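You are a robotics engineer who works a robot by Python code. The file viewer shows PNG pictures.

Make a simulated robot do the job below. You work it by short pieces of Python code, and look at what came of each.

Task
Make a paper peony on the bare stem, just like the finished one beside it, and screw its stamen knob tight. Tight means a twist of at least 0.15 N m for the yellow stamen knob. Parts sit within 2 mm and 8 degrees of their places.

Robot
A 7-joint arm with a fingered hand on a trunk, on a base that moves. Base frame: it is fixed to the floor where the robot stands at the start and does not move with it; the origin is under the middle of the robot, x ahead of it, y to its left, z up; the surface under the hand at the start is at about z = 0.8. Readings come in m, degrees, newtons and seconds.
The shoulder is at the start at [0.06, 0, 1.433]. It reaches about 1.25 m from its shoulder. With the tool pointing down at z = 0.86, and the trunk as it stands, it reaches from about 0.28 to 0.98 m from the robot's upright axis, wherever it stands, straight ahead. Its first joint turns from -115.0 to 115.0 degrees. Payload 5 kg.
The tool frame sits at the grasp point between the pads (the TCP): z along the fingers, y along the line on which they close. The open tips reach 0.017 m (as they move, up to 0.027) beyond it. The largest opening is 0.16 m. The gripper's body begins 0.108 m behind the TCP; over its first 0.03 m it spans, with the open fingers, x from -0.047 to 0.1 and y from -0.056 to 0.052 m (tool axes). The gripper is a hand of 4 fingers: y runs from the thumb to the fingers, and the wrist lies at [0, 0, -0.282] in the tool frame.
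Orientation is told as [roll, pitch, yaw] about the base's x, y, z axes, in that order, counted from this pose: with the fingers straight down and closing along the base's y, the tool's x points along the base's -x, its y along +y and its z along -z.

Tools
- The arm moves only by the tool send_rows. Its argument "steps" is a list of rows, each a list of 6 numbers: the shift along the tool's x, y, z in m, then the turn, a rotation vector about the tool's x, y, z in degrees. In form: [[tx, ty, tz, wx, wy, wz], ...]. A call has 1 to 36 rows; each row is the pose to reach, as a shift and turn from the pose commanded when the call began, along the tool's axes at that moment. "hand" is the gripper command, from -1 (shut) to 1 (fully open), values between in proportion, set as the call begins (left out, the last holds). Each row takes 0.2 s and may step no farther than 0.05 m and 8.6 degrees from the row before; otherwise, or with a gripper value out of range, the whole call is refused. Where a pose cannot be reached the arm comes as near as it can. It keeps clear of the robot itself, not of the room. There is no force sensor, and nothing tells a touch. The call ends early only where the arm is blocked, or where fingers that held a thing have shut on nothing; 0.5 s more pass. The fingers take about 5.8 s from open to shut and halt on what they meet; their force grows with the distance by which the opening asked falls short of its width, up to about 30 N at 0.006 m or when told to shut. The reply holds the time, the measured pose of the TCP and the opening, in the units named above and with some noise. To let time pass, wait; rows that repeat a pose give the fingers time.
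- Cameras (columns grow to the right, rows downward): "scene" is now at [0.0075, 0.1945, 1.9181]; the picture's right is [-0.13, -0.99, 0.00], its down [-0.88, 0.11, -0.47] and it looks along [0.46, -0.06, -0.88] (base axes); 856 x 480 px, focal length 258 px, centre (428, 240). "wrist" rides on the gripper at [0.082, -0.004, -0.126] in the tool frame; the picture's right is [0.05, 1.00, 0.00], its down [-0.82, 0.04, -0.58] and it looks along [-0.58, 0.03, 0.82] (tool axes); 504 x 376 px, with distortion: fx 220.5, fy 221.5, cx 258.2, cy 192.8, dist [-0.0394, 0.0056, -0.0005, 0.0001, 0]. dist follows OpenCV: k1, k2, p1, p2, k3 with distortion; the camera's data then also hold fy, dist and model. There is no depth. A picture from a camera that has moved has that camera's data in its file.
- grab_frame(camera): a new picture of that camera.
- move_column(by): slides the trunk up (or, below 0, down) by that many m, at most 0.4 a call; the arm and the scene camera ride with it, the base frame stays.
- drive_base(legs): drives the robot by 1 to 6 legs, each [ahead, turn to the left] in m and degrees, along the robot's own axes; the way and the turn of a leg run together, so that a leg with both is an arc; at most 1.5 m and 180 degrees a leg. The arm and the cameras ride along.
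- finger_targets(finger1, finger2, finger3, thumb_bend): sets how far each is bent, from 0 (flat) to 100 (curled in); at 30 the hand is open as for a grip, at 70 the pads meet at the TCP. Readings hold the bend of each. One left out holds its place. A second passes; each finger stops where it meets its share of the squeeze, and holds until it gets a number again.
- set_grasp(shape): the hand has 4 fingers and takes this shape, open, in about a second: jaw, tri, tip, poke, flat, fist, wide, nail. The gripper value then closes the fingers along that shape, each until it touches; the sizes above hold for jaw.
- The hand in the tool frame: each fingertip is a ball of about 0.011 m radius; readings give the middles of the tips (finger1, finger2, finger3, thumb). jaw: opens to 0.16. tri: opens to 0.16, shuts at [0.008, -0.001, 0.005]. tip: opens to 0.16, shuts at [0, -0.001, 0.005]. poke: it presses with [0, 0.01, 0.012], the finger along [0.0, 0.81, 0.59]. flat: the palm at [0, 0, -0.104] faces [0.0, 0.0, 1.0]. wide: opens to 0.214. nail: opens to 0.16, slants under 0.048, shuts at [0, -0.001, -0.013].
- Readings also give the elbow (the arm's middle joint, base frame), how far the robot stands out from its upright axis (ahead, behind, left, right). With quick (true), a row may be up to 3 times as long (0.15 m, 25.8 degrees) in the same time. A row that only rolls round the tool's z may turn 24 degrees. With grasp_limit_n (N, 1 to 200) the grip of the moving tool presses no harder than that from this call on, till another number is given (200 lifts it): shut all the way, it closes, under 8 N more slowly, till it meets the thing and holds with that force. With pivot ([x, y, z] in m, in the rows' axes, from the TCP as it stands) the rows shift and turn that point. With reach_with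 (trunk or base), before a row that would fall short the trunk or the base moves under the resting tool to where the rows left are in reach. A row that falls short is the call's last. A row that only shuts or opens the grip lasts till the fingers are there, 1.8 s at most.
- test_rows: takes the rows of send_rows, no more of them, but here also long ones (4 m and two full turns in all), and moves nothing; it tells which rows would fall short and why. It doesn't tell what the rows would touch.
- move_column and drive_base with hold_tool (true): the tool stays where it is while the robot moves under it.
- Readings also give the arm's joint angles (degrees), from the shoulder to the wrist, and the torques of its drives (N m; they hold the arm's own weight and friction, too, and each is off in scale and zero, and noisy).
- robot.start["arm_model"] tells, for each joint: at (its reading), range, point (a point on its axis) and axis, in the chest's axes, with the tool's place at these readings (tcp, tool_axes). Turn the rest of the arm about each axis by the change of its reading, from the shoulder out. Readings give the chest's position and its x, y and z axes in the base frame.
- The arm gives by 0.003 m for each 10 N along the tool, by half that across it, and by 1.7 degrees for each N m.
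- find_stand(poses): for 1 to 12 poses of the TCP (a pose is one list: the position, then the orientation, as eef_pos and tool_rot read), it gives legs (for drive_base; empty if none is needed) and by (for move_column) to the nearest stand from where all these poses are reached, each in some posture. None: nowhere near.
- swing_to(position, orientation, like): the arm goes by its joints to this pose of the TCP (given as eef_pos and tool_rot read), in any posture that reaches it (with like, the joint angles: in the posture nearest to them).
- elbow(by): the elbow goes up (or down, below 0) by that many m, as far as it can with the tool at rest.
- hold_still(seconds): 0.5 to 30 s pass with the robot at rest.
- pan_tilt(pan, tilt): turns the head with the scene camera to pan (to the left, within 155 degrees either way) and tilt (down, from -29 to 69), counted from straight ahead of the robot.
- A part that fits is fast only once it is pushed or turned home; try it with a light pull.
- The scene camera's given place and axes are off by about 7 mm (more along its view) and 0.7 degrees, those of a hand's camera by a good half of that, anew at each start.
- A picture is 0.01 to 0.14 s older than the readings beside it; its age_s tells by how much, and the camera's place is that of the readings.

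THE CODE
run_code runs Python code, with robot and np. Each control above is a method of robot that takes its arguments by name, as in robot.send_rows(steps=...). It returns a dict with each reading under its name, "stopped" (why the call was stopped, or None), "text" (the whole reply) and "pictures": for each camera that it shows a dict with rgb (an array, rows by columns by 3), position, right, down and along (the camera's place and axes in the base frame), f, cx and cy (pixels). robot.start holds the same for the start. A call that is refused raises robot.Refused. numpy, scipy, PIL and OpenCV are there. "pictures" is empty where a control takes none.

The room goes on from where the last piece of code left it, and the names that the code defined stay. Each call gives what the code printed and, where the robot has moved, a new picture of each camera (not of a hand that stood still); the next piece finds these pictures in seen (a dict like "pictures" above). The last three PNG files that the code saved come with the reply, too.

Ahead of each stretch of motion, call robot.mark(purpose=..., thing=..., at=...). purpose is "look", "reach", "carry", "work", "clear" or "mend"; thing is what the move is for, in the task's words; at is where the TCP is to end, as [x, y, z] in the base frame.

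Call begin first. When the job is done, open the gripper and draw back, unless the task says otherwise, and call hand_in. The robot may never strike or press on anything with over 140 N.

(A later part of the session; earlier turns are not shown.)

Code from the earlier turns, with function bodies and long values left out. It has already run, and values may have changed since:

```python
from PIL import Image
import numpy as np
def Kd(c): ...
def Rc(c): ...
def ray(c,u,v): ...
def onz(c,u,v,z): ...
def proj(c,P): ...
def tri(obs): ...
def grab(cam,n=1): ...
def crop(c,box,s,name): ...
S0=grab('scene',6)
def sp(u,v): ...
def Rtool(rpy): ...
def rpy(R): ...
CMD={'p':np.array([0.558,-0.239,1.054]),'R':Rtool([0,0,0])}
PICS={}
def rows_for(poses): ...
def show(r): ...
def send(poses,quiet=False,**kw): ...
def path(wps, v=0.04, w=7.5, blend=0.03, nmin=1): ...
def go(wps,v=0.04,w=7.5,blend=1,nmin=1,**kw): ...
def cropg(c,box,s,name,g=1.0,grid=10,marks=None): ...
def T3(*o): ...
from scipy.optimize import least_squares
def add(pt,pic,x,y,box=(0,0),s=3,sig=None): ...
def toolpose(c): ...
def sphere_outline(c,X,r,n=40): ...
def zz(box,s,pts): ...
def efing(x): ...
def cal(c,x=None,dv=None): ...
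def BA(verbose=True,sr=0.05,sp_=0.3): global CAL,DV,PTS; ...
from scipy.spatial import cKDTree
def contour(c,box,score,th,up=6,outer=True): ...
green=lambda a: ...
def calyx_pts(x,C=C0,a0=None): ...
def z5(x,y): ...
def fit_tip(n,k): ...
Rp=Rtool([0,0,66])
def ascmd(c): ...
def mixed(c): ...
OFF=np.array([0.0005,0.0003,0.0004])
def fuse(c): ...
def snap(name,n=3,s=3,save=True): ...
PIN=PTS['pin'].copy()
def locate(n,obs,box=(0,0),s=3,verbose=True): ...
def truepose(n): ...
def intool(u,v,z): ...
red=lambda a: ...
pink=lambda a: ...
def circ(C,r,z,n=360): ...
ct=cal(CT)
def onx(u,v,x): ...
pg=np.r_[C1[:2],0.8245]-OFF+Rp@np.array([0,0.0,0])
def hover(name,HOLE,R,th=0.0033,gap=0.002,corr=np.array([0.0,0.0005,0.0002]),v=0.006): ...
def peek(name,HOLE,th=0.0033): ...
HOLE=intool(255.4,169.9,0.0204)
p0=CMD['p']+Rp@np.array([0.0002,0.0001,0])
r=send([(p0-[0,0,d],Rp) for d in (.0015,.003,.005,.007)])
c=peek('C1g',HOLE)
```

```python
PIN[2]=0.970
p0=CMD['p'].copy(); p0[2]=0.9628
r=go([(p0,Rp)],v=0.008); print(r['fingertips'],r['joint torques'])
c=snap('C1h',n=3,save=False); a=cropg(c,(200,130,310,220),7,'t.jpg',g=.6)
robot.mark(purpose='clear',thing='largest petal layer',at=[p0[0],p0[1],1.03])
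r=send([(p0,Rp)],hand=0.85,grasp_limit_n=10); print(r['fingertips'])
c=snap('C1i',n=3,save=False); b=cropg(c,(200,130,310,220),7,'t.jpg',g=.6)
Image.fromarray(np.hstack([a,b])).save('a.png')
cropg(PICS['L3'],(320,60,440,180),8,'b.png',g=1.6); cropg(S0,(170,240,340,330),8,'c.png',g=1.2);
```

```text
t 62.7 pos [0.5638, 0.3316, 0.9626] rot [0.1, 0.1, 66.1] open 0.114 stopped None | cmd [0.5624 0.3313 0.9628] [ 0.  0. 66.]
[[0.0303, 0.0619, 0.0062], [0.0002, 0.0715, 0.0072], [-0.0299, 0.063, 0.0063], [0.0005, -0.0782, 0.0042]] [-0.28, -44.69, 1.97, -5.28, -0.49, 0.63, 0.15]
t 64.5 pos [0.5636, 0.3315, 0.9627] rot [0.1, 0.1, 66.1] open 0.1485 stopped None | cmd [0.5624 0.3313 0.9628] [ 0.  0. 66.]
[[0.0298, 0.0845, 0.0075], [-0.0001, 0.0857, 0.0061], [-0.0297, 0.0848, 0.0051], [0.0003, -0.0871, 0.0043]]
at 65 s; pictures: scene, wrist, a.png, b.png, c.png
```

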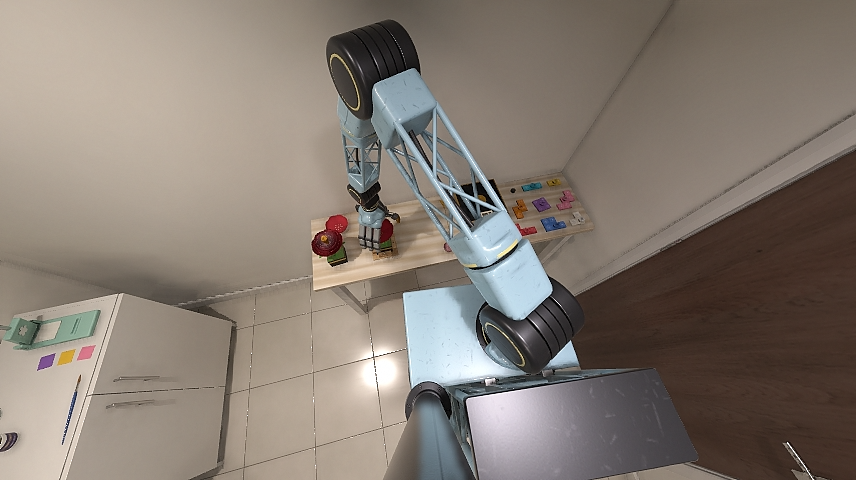

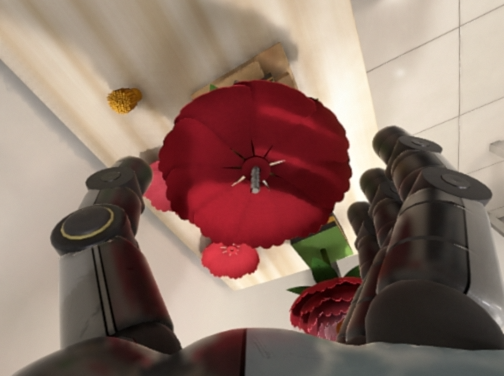

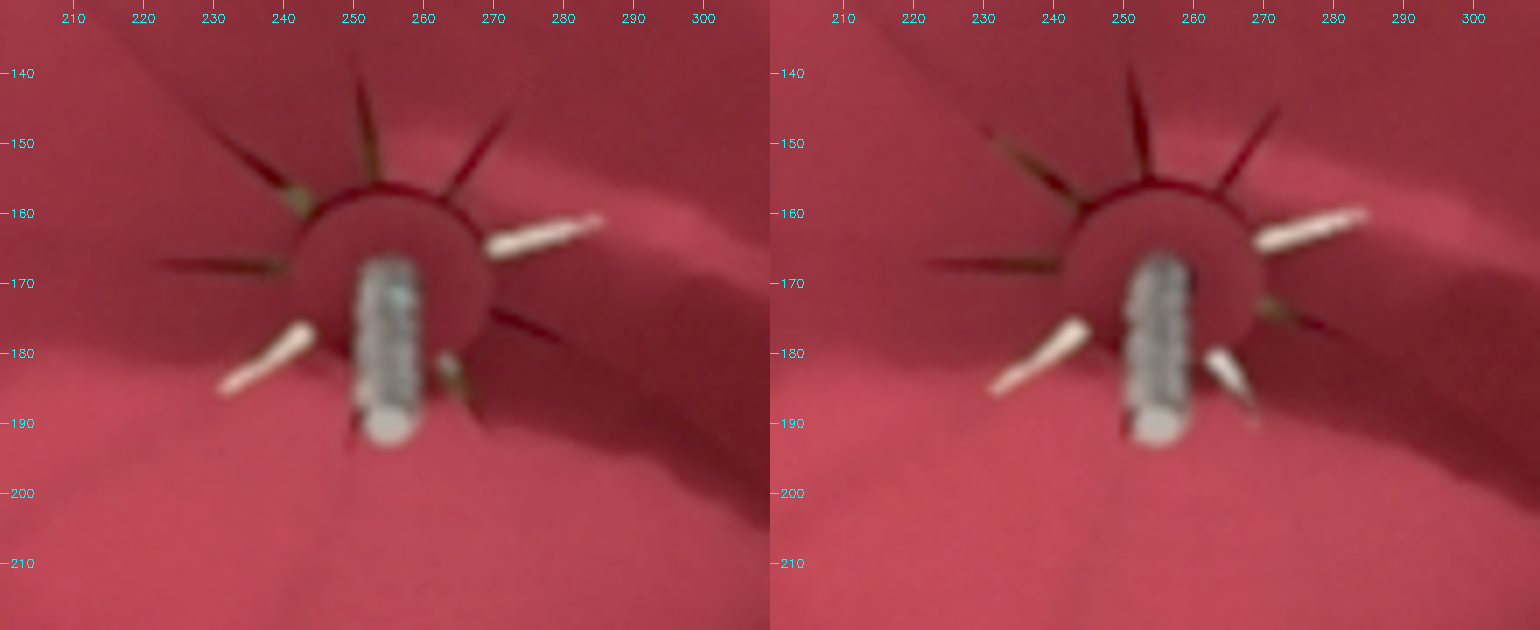

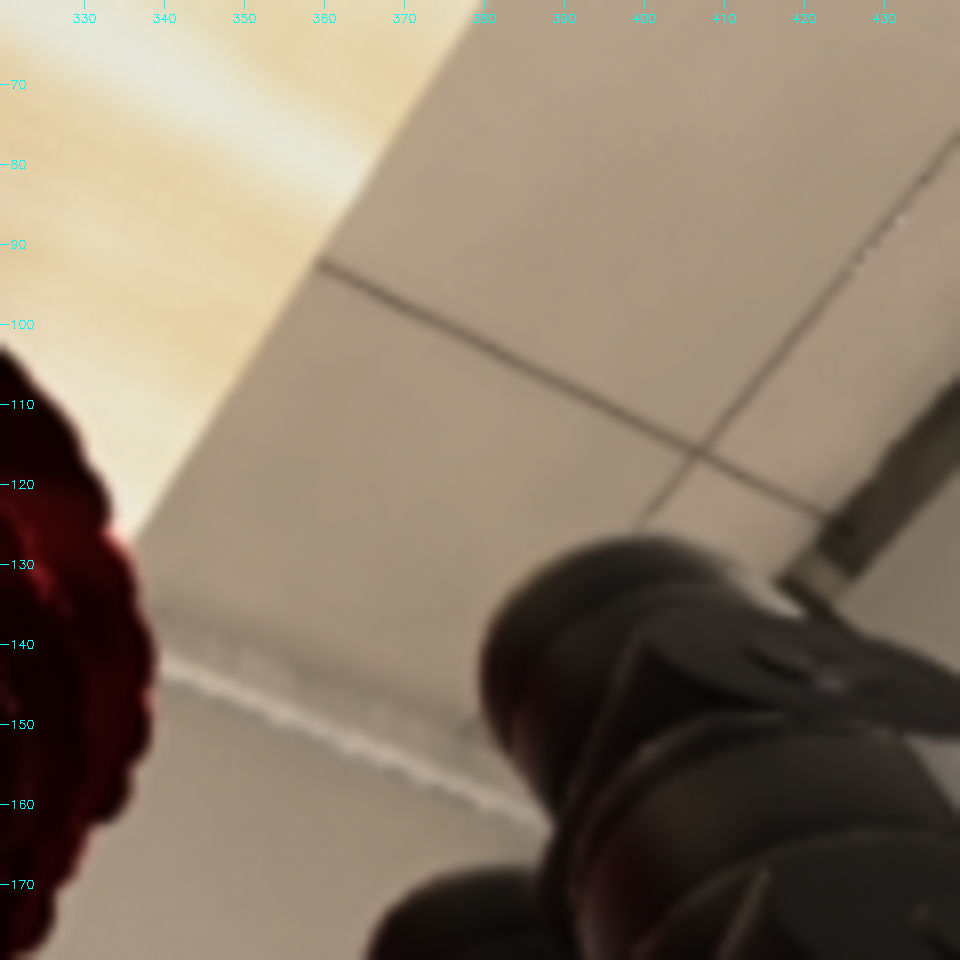

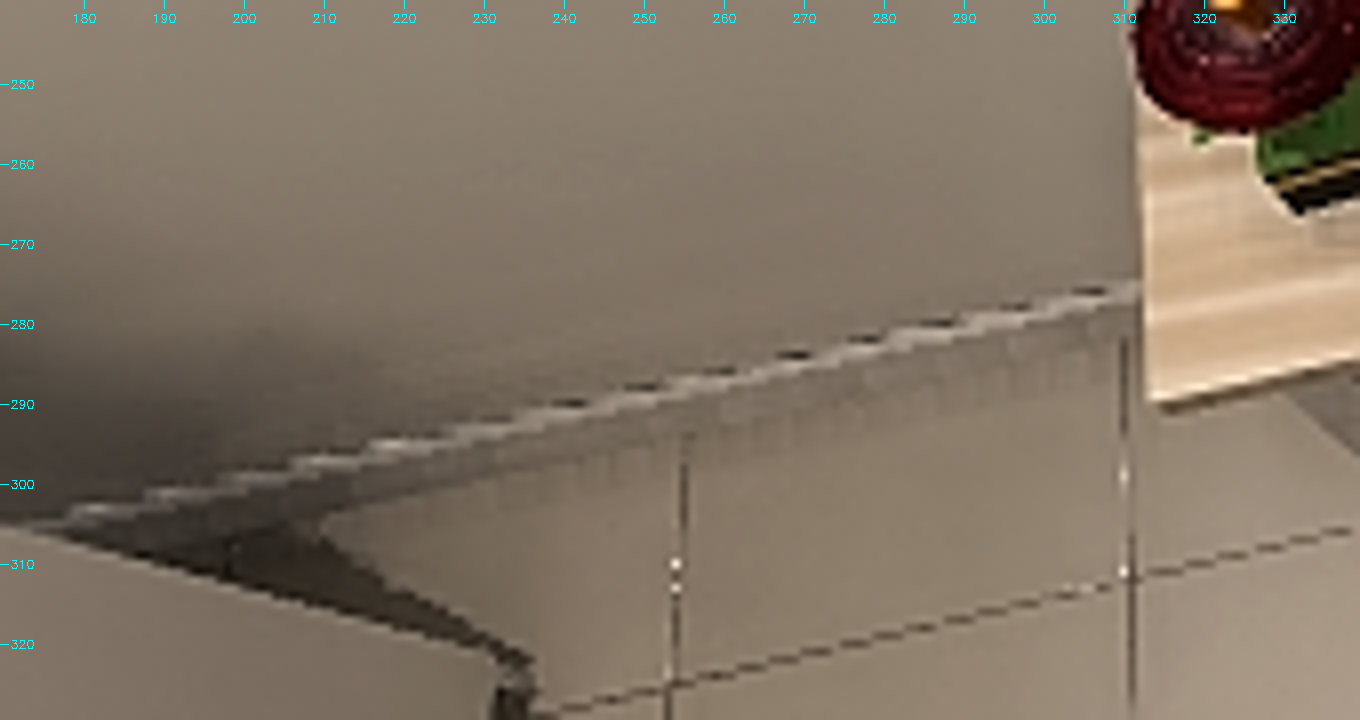

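```python
c=cal('L3')
for z,pts in ((0,[(342,137.5),(360,143.5),(378,150)]),(.06,[(342,143.8),(385,163)]),(.08,[(342,143.8),(385,163)])):
    for u,v in pts:
        X=onz(c,u,v,z); print(z,X,'beyond table edge',X[0]-(0.8355-0.102*X[1]))
# calibrate the scene camera on known points
so={'h1':sp(1158,547),'h2':sp(337,321),'h3':sp(695,267),'ring':sp(1460,400),'ktop':sp(925,228),'mk':sp(190,432),'gfl':sp(680,402),'gfr':sp(836,370),'gnl':sp(700,545),'gnr':sp(862,513),'t0':sp(1216,350),'t1':sp(1075,296),'t4':sp(1312,250)}
def f(x): return np.r_[(proj(cal(S0,x),[PTS[k] for k in so])-list(so.values())).ravel()/.5,x[:3]/.7,x[3:]/8]
s=least_squares(f,np.zeros(6)); SC=s.x; print(SC,(s.fun[:-6]*.5).round(1))
cs=cal(S0,SC)
for z,pts in ((0,[(310,281.3),(255.5,293),(212,303)]),(.06,[(310,275),(200,298.5)]),(.08,[(310,275),(200,298.5)])):
    for u,v in pts:
        X=onz(cs,u,v,z); print(z,X,'beyond table edge',X[0]-(0.8355-0.102*X[1]))
S1=grab('scene',6); cs=cal(S1,SC); p=CMD['p']
mk=np.vstack([proj(cs,circ(p,.06,p[2]+h,40)) for h in (.17,.282)]+[proj(cs,[p+Rp@np.array(q) for q in ([.1,.02,-.126],[.1,-.028,-.126],[.082,-.004,-.126])])])
a=cropg(S1,(335,165,410,260),10,'a.png',g=.7,marks=mk);b=cropg(S0,(480,125,570,220),10,'t.jpg',g=.7); Image.fromarray(np.hstack([a,b])).save('a.png')
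```

```text
0 [0.727  1.1592 0.    ] beyond table edge 0.009737360692239183
0 [0.7063 1.278  0.    ] beyond table edge 0.0011281580512187972
0 [0.6868 1.4045 0.    ] beyond table edge -0.0054162387330837225
0.06 [0.7412 1.1494 0.06  ] beyond table edge 0.022943329118170208
0.06 [0.7166 1.4602 0.06  ] beyond table edge 0.0299976787649312
0.08 [0.7357 1.1372 0.08  ] beyond table edge 0.016190374434337018
0.08 [0.7115 1.4424 0.08  ] beyond table edge 0.023116384454165306
[-0.5943  0.1997  0.2646  2.7559  6.1262 -7.3492] [ 0.  -0.1 -0.1 -0.2 -0.3 -0.2 -0.  -0.   0.2  0.1 -0.1  0.2 -0.3  0.1
  0.1  0.  -0.   0.1  0.2 -0.2 -0.2  0.1 -0.  -0.   0.5  0.2]
0 [0.742  1.0114 0.    ] beyond table edge 0.00967938873705676
0 [0.7027 1.4127 0.    ] beyond table edge 0.011332870997747824
0 [0.6674 1.7199 0.    ] beyond table edge 0.00736182199199098
0.06 [0.7693 0.9895 0.06  ] beyond table edge 0.03471769345002129
0.06 [0.692  1.7664 0.06  ] beyond table edge 0.03665652720737422
0.08 [0.761 0.981 0.08 ] beyond table edge 0.025563178198273584
0.08 [0.6845 1.7495 0.08  ] beyond table edge 0.027481183802672393
at 65 s; pictures: a.png
```

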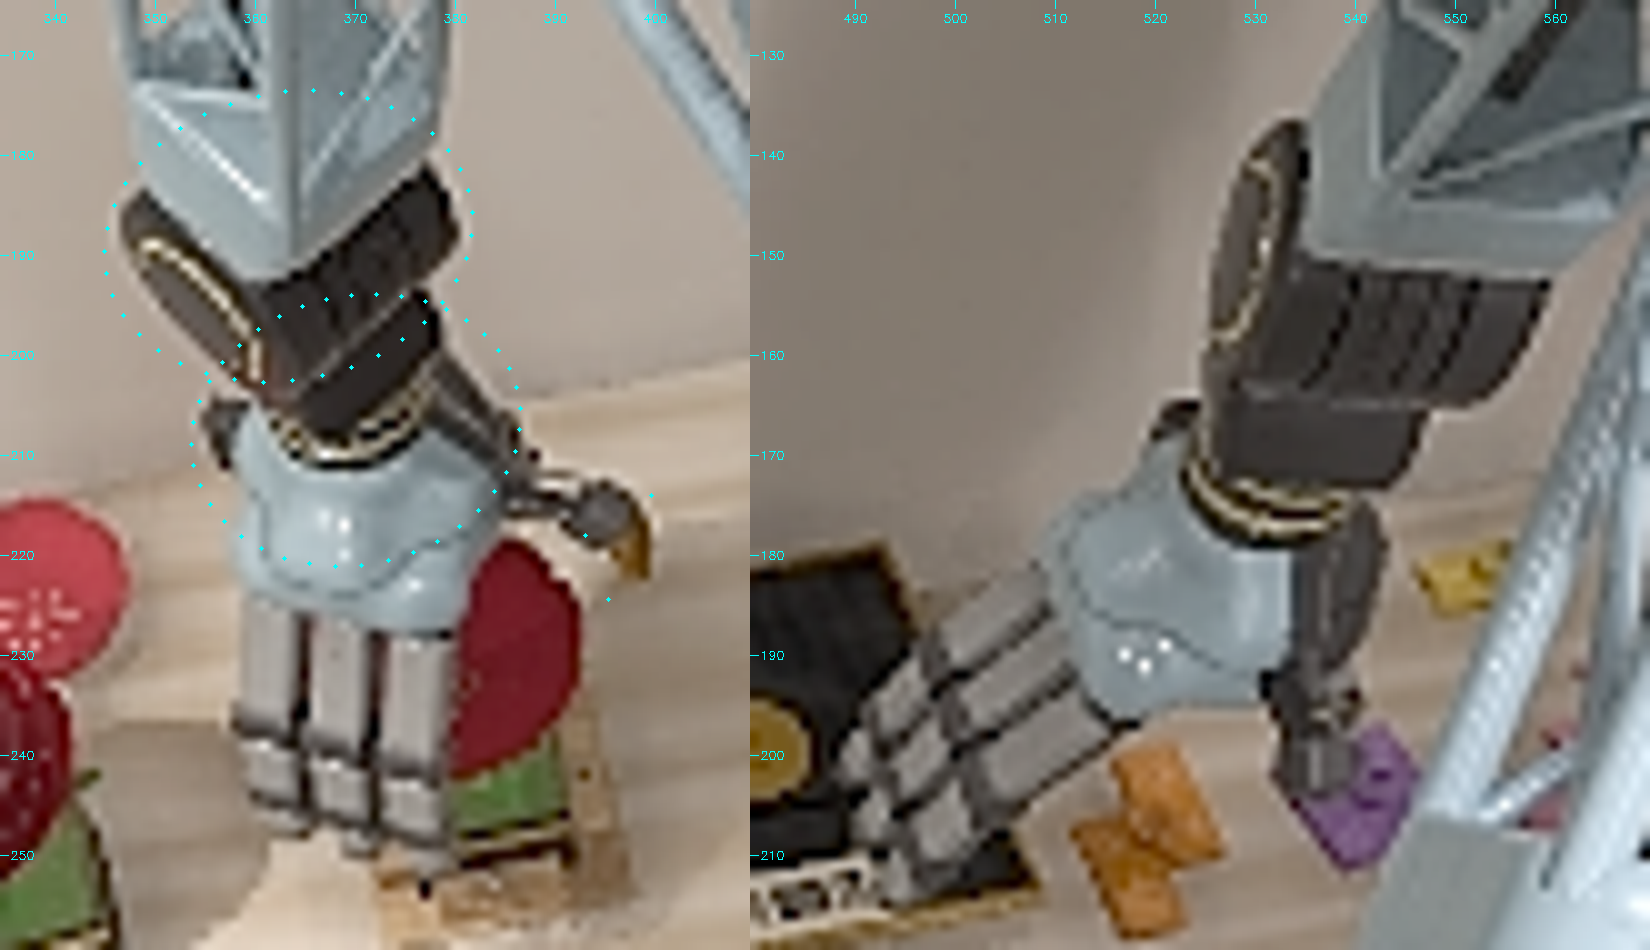

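```python
C2=PTS['h2'].copy(); R2=Rtool([0,0,35]); p0=CMD['p'].copy()
wp=[([p0[0],p0[1],1.04],Rp),([C2[0],C2[1],1.04],R2),([C2[0],C2[1],0.885],R2)]
print(robot.test_rows(steps=rows_for(path(wp,v=0.035)))['text'])
robot.mark(purpose='reach',thing='second petal layer',at=[C2[0],C2[1],0.831])
r=go(wp,v=0.035)
c=snap('C2a',n=4)
cropg(c,(170,60,350,230),6,'a.png',g=.6,marks=proj(cal('C2a'),np.vstack([C2,circ(C2,.055,.827,60)])));
```

```text
every row is in reach
fingertips at the last pose, as now bent (base frame): [[0.63, 0.604, 0.878], [0.655, 0.621, 0.879], [0.68, 0.638, 0.879], [0.754, 0.48, 0.881]]
t 68.5 pos [0.7048, 0.5514, 0.8856] rot [0.1, 0.0, 35.3] open 0.1485 stopped None | cmd [0.7032 0.5512 0.885 ] [ 0.  0. 35.]
at 68 s; pictures: scene, wrist, C2a.png, a.png
```

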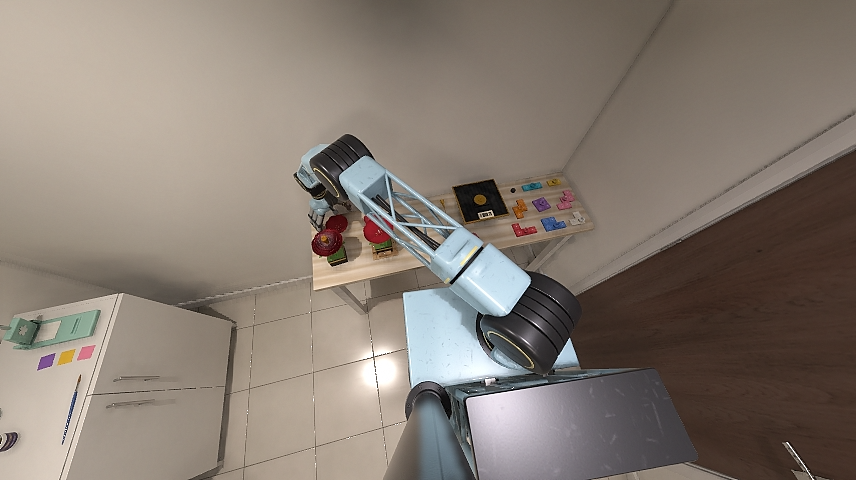

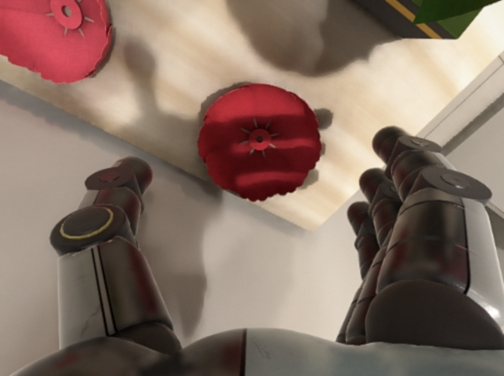

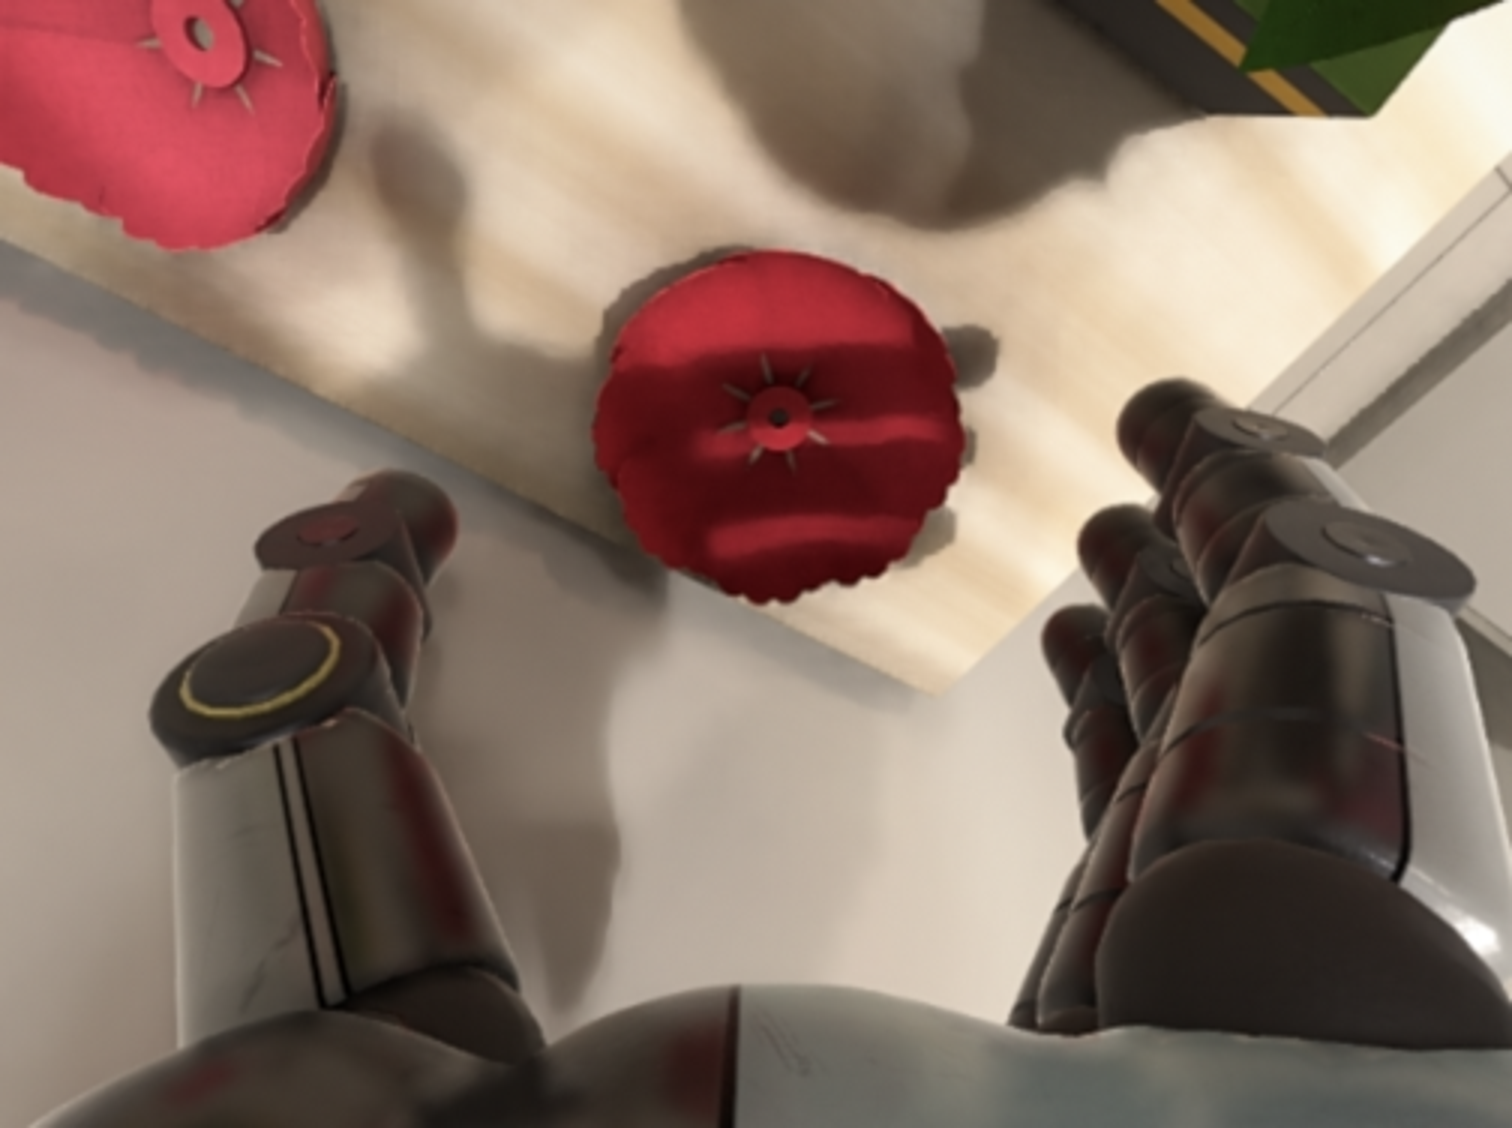

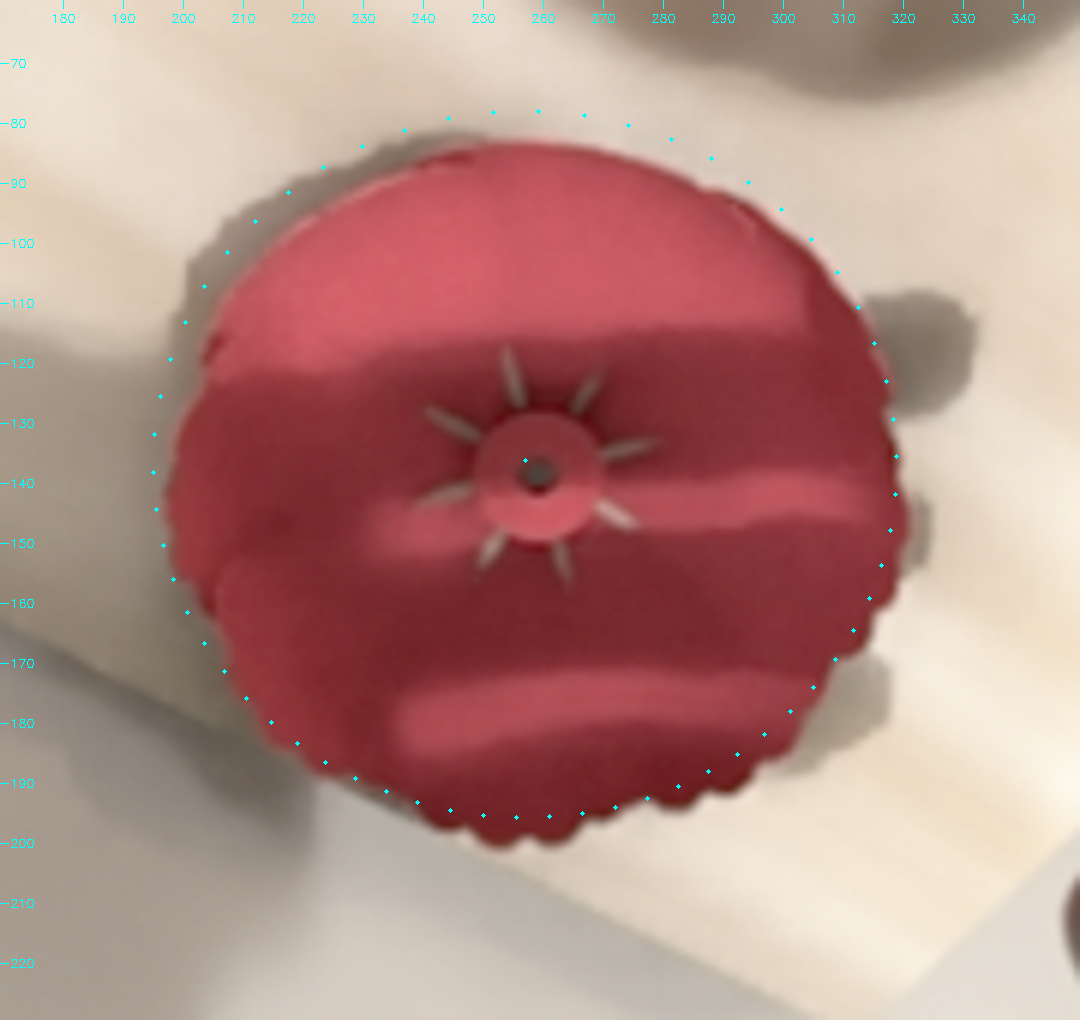

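```python
def rimfit(n,C,r0,h0,score,th):
    q=proj(cal(n),circ(C,r0,.8+h0)); b=(int(q[:,0].min()-10),int(q[:,1].min()-10),int(q[:,0].max()+10),int(q[:,1].max()+10))
    q=contour(PICS[n],b,score,th)[::4]
    s=least_squares(lambda x:cKDTree(proj(cal(n),circ(C,x[0]/1000,.8+x[1]/1000,2500))).query(q)[0],[r0*1000,h0*1000],loss='soft_l1',diff_step=3e-3); return s.x
C2=onz(cal('C2a'),259.2,138.5,.8033); print(C2,rimfit('C2a',C2,.055,.028,red,.25)); print('c3',onz(cal('C2a'),201/3-.5,36/3-.5,.8033),PTS['h3'])
def grasp_cup(k,C,R,z,rad,h,force=4):
    pg=np.r_[C[:2],z]-OFF
    r=go([(pg,R)],v=0.015,hand=(2*rad+.013)/.08-1,grasp_limit_n=10); print(r['fingertips'])
    box=(150,75,370,260)
    c=snap('C%db'%k,n=3,save=False); a=cropg(c,box,4,'t.jpg',g=.6,marks=proj(cal('C%db'%k),np.vstack([C,circ(C,rad,.8+h,60)])))
    r=send([(pg,R)],hand=-1,grasp_limit_n=force); print(r['bend'],r['fingertips'])
    c=snap('C%dc'%k,n=3,save=False); b=cropg(c,box,4,'t.jpg',g=.6,marks=proj(cal('C%db'%k),np.vstack([C,circ(C,rad,.8+h,60)])))
    Image.fromarray(np.hstack([a,b])).save('a.png'); print(truepose('C%db'%k)[0]); return pg,r
pg,r=grasp_cup(2,C2,R2,0.832,.0545,.028)
```

```text
[0.7038 0.5543 0.8033] [54.2596 29.6775]
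c3 [0.7129 0.377  0.8033] [0.7117 0.3739 0.8033]
t 70.1 pos [0.7036, 0.5544, 0.8316] rot [0.1, 0.0, 35.3] open 0.1224 stopped None | cmd [0.7033 0.554  0.8316] [ 0.  0. 35.]
[[0.0303, 0.0718, 0.0074], [-0.0003, 0.0713, 0.0058], [-0.029, 0.0711, 0.0055], [-0.0003, -0.073, 0.0038]]
t 72.3 pos [0.7038, 0.5547, 0.8312] rot [0.2, 0.0, 35.3] open 0.0947 stopped None | cmd [0.7033 0.554  0.8316] [ 0.  0. 35.]
[49.0, 45.0, 48.0, 45.0] [[0.0305, 0.0533, 0.0066], [-0.0004, 0.0606, 0.0061], [-0.0301, 0.0548, 0.0061], [0.0002, -0.0679, 0.0034]]
[0.704  0.554  0.8322]
at 72 s; pictures: scene, wrist, a.png
```

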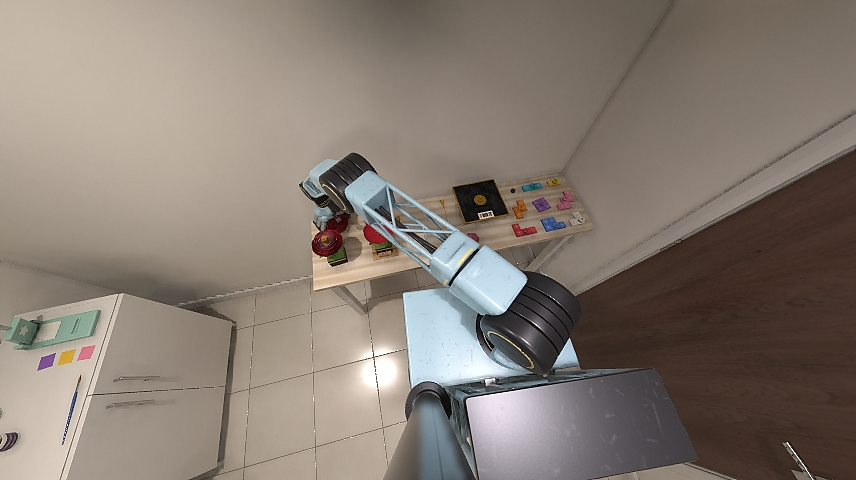

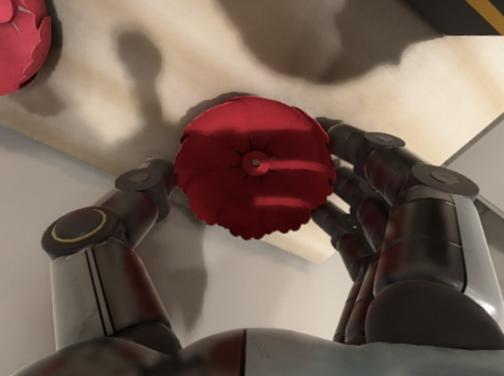

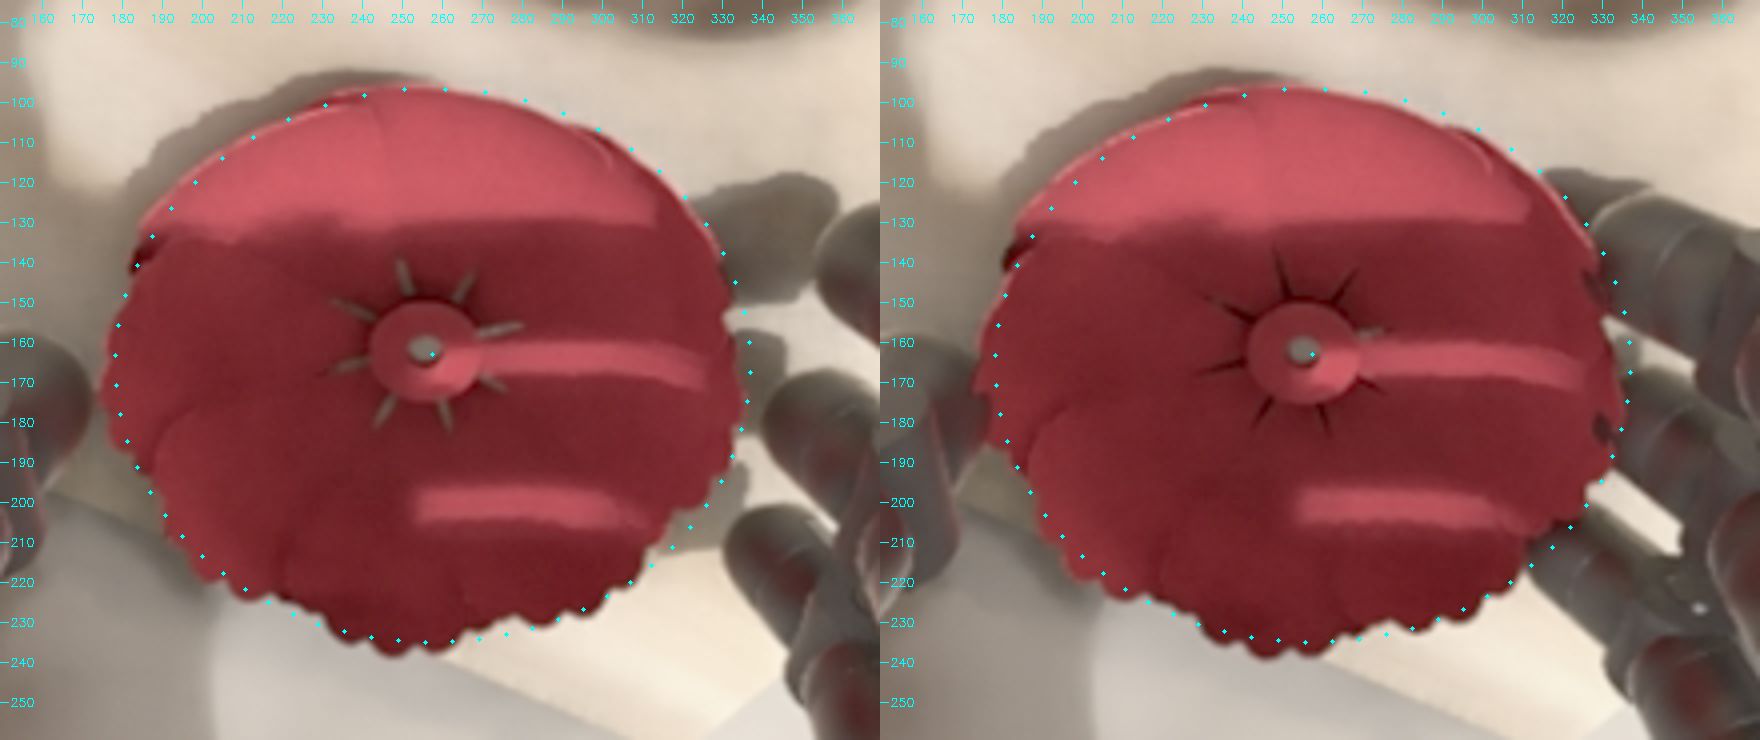

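```python
robot.mark(purpose='carry',thing='second petal layer',at=[PIN[0],PIN[1],0.978])
HOLE=intool(255.2,162.2,0.8322-.8033); t=PIN-R2@HOLE
r=go([(pg+[0,0,0.012],R2),([pg[0],pg[1],1.0],R2),([0.655,0.46,1.025],R2),([t[0],t[1]-.0005,1.018],R2)],v=[0.007,0.03,0.03,0.03]); print(r['bend'],r['fingertips'])
c=snap('C2e',n=4,save=False)
cropg(c,(150,25,370,260),5,'a.png',g=.6,marks=proj(cal('C2e'),[PTS[k] for k in ('gnr','gnl','gfr','sn','sr')]));
c=peek('C2e',HOLE)
```

```text
t 76.3 pos [0.5649, 0.3338, 1.0177] rot [-0.1, -0.1, 34.9] open 0.0946 stopped None | cmd [0.564  0.3335 1.018 ] [ 0.  0. 35.]
[49.0, 45.0, 48.0, 45.0] [[0.0305, 0.0533, 0.0066], [-0.0004, 0.0606, 0.0061], [-0.0301, 0.0548, 0.0061], [0.0002, -0.0679, 0.0034]]
pin in tool [ 0.0015 -0.0009  0.0481] hole [ 0.0007 -0.0017  0.0289] pin px [[256.4143 150.8731]] wanted px [[255.445  151.7121]]
at 76 s; pictures: scene, wrist, a.png, b.png
```

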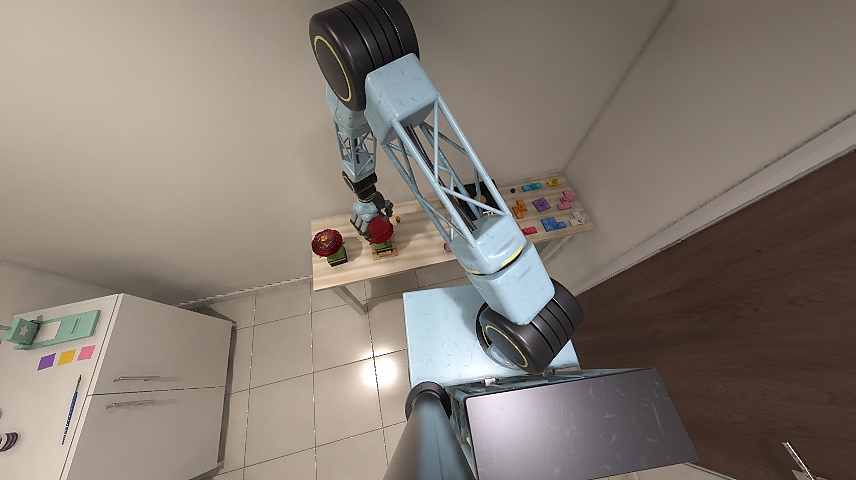

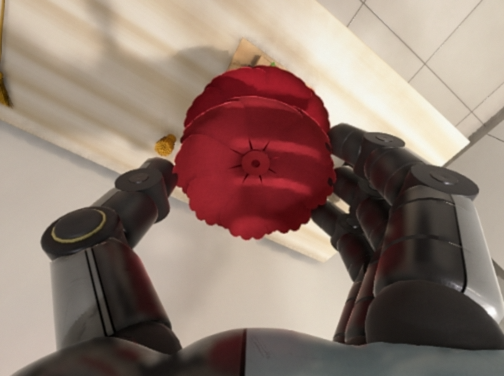

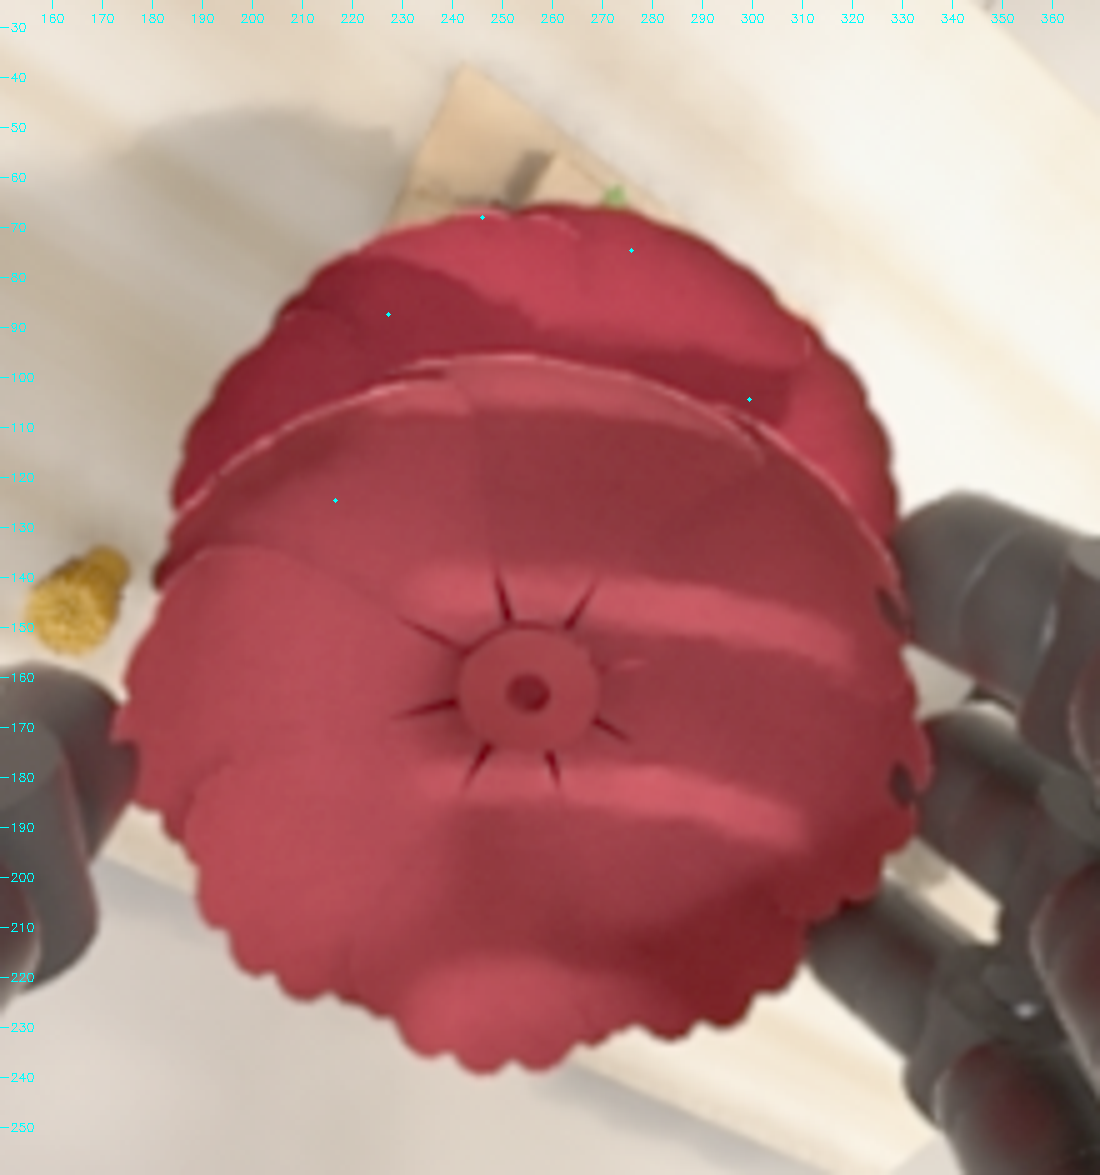

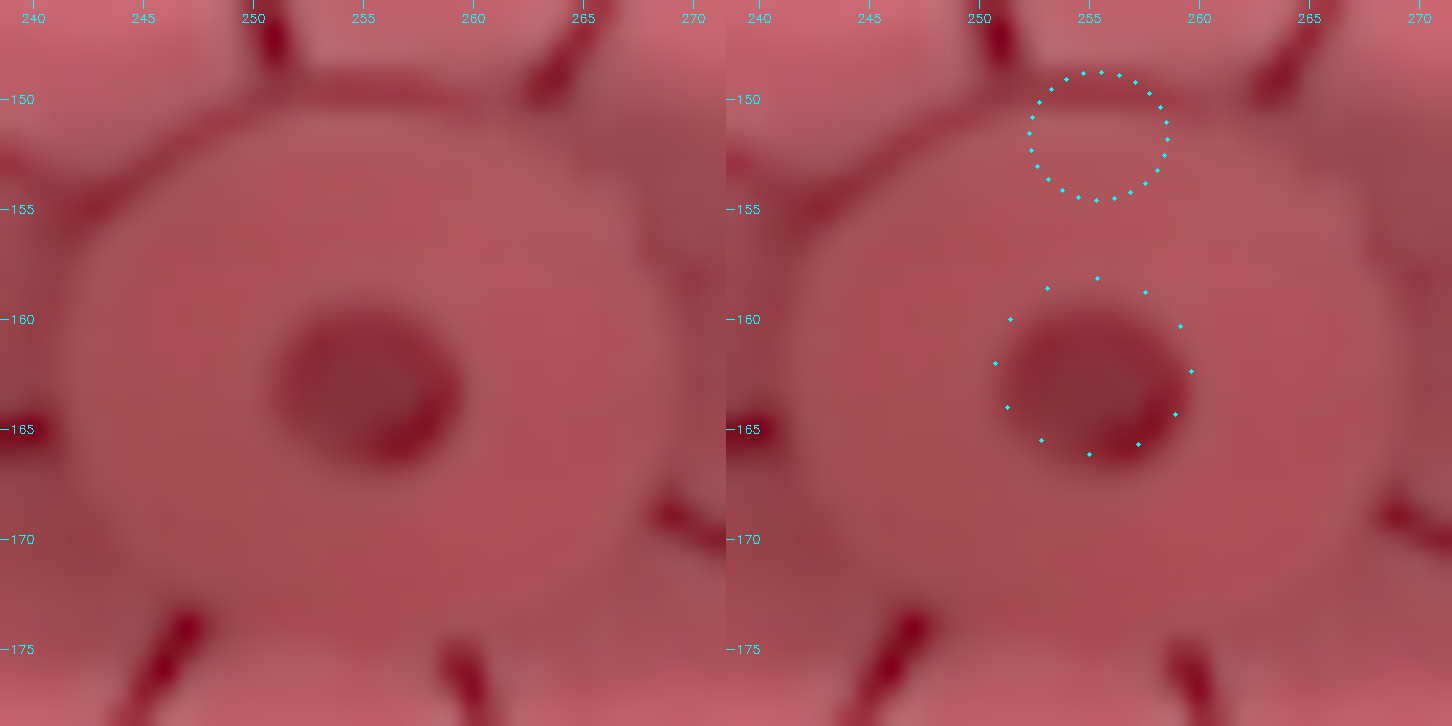

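```python
HOLE=intool(255.1,163.1,0.0281)
c=hover('C2f',HOLE,R2,gap=0.0015,corr=np.array([0.0004,0.0005,0.0001]))
```

```text
t 77.6 pos [0.5655, 0.3347, 1.0025] rot [-0.2, 0.0, 34.9] open 0.0946 stopped None | cmd [0.5633 0.3334 1.0028] [ 0.  0. 35.]
pin in tool [ 0.0005 -0.0015  0.0334] hole [ 0.0004 -0.0018  0.0281] pin px [[255.614  159.8896]] wanted px [[255.1742 160.0031]]
at 78 s; pictures: scene, wrist, b.png
```

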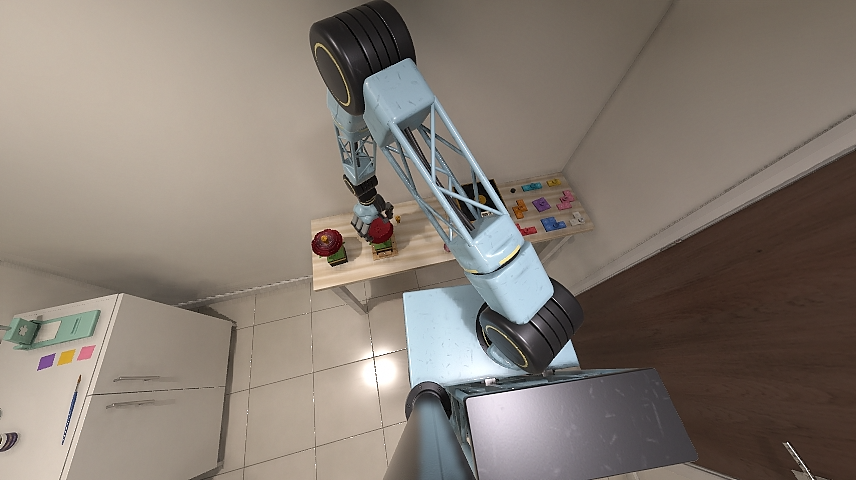

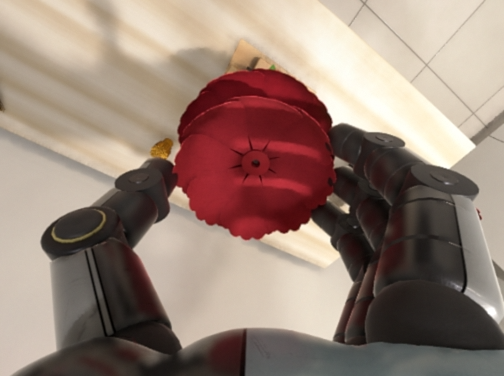

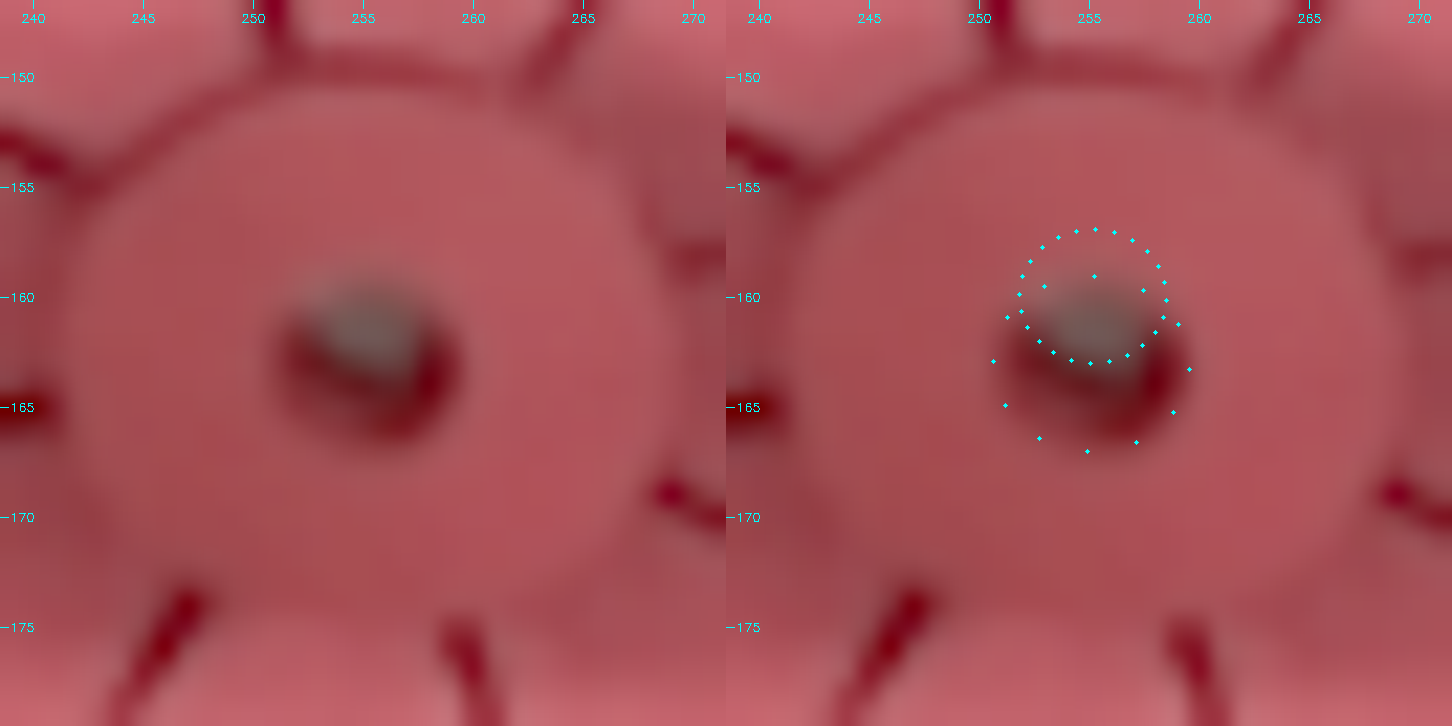

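```python
p0=CMD['p'].copy()
r=send([(p0-[0,0,d],R2) for d in (.0015,.003,.005,.007)]); print(r['fingertips'],r['joint torques'])
c=peek('C2g',HOLE)
```

```text
t 78.7 pos [0.5646, 0.3336, 0.9953] rot [-0.2, 0.0, 34.9] open 0.0946 stopped None | cmd [0.5633 0.3334 0.9958] [ 0.  0. 35.]
[[0.0305, 0.0533, 0.0066], [-0.0004, 0.0606, 0.0061], [-0.0301, 0.0548, 0.0061], [0.0002, -0.0679, 0.0034]] [-0.51, -43.75, 0.78, -6.29, -0.43, 0.76, 0.2]
pin in tool [ 0.0005 -0.0011  0.026 ] hole [ 0.0004 -0.0018  0.0281] pin px [[255.9552 164.2589]] wanted px [[255.0693 164.3832]]
at 79 s; pictures: scene, wrist, b.png
```

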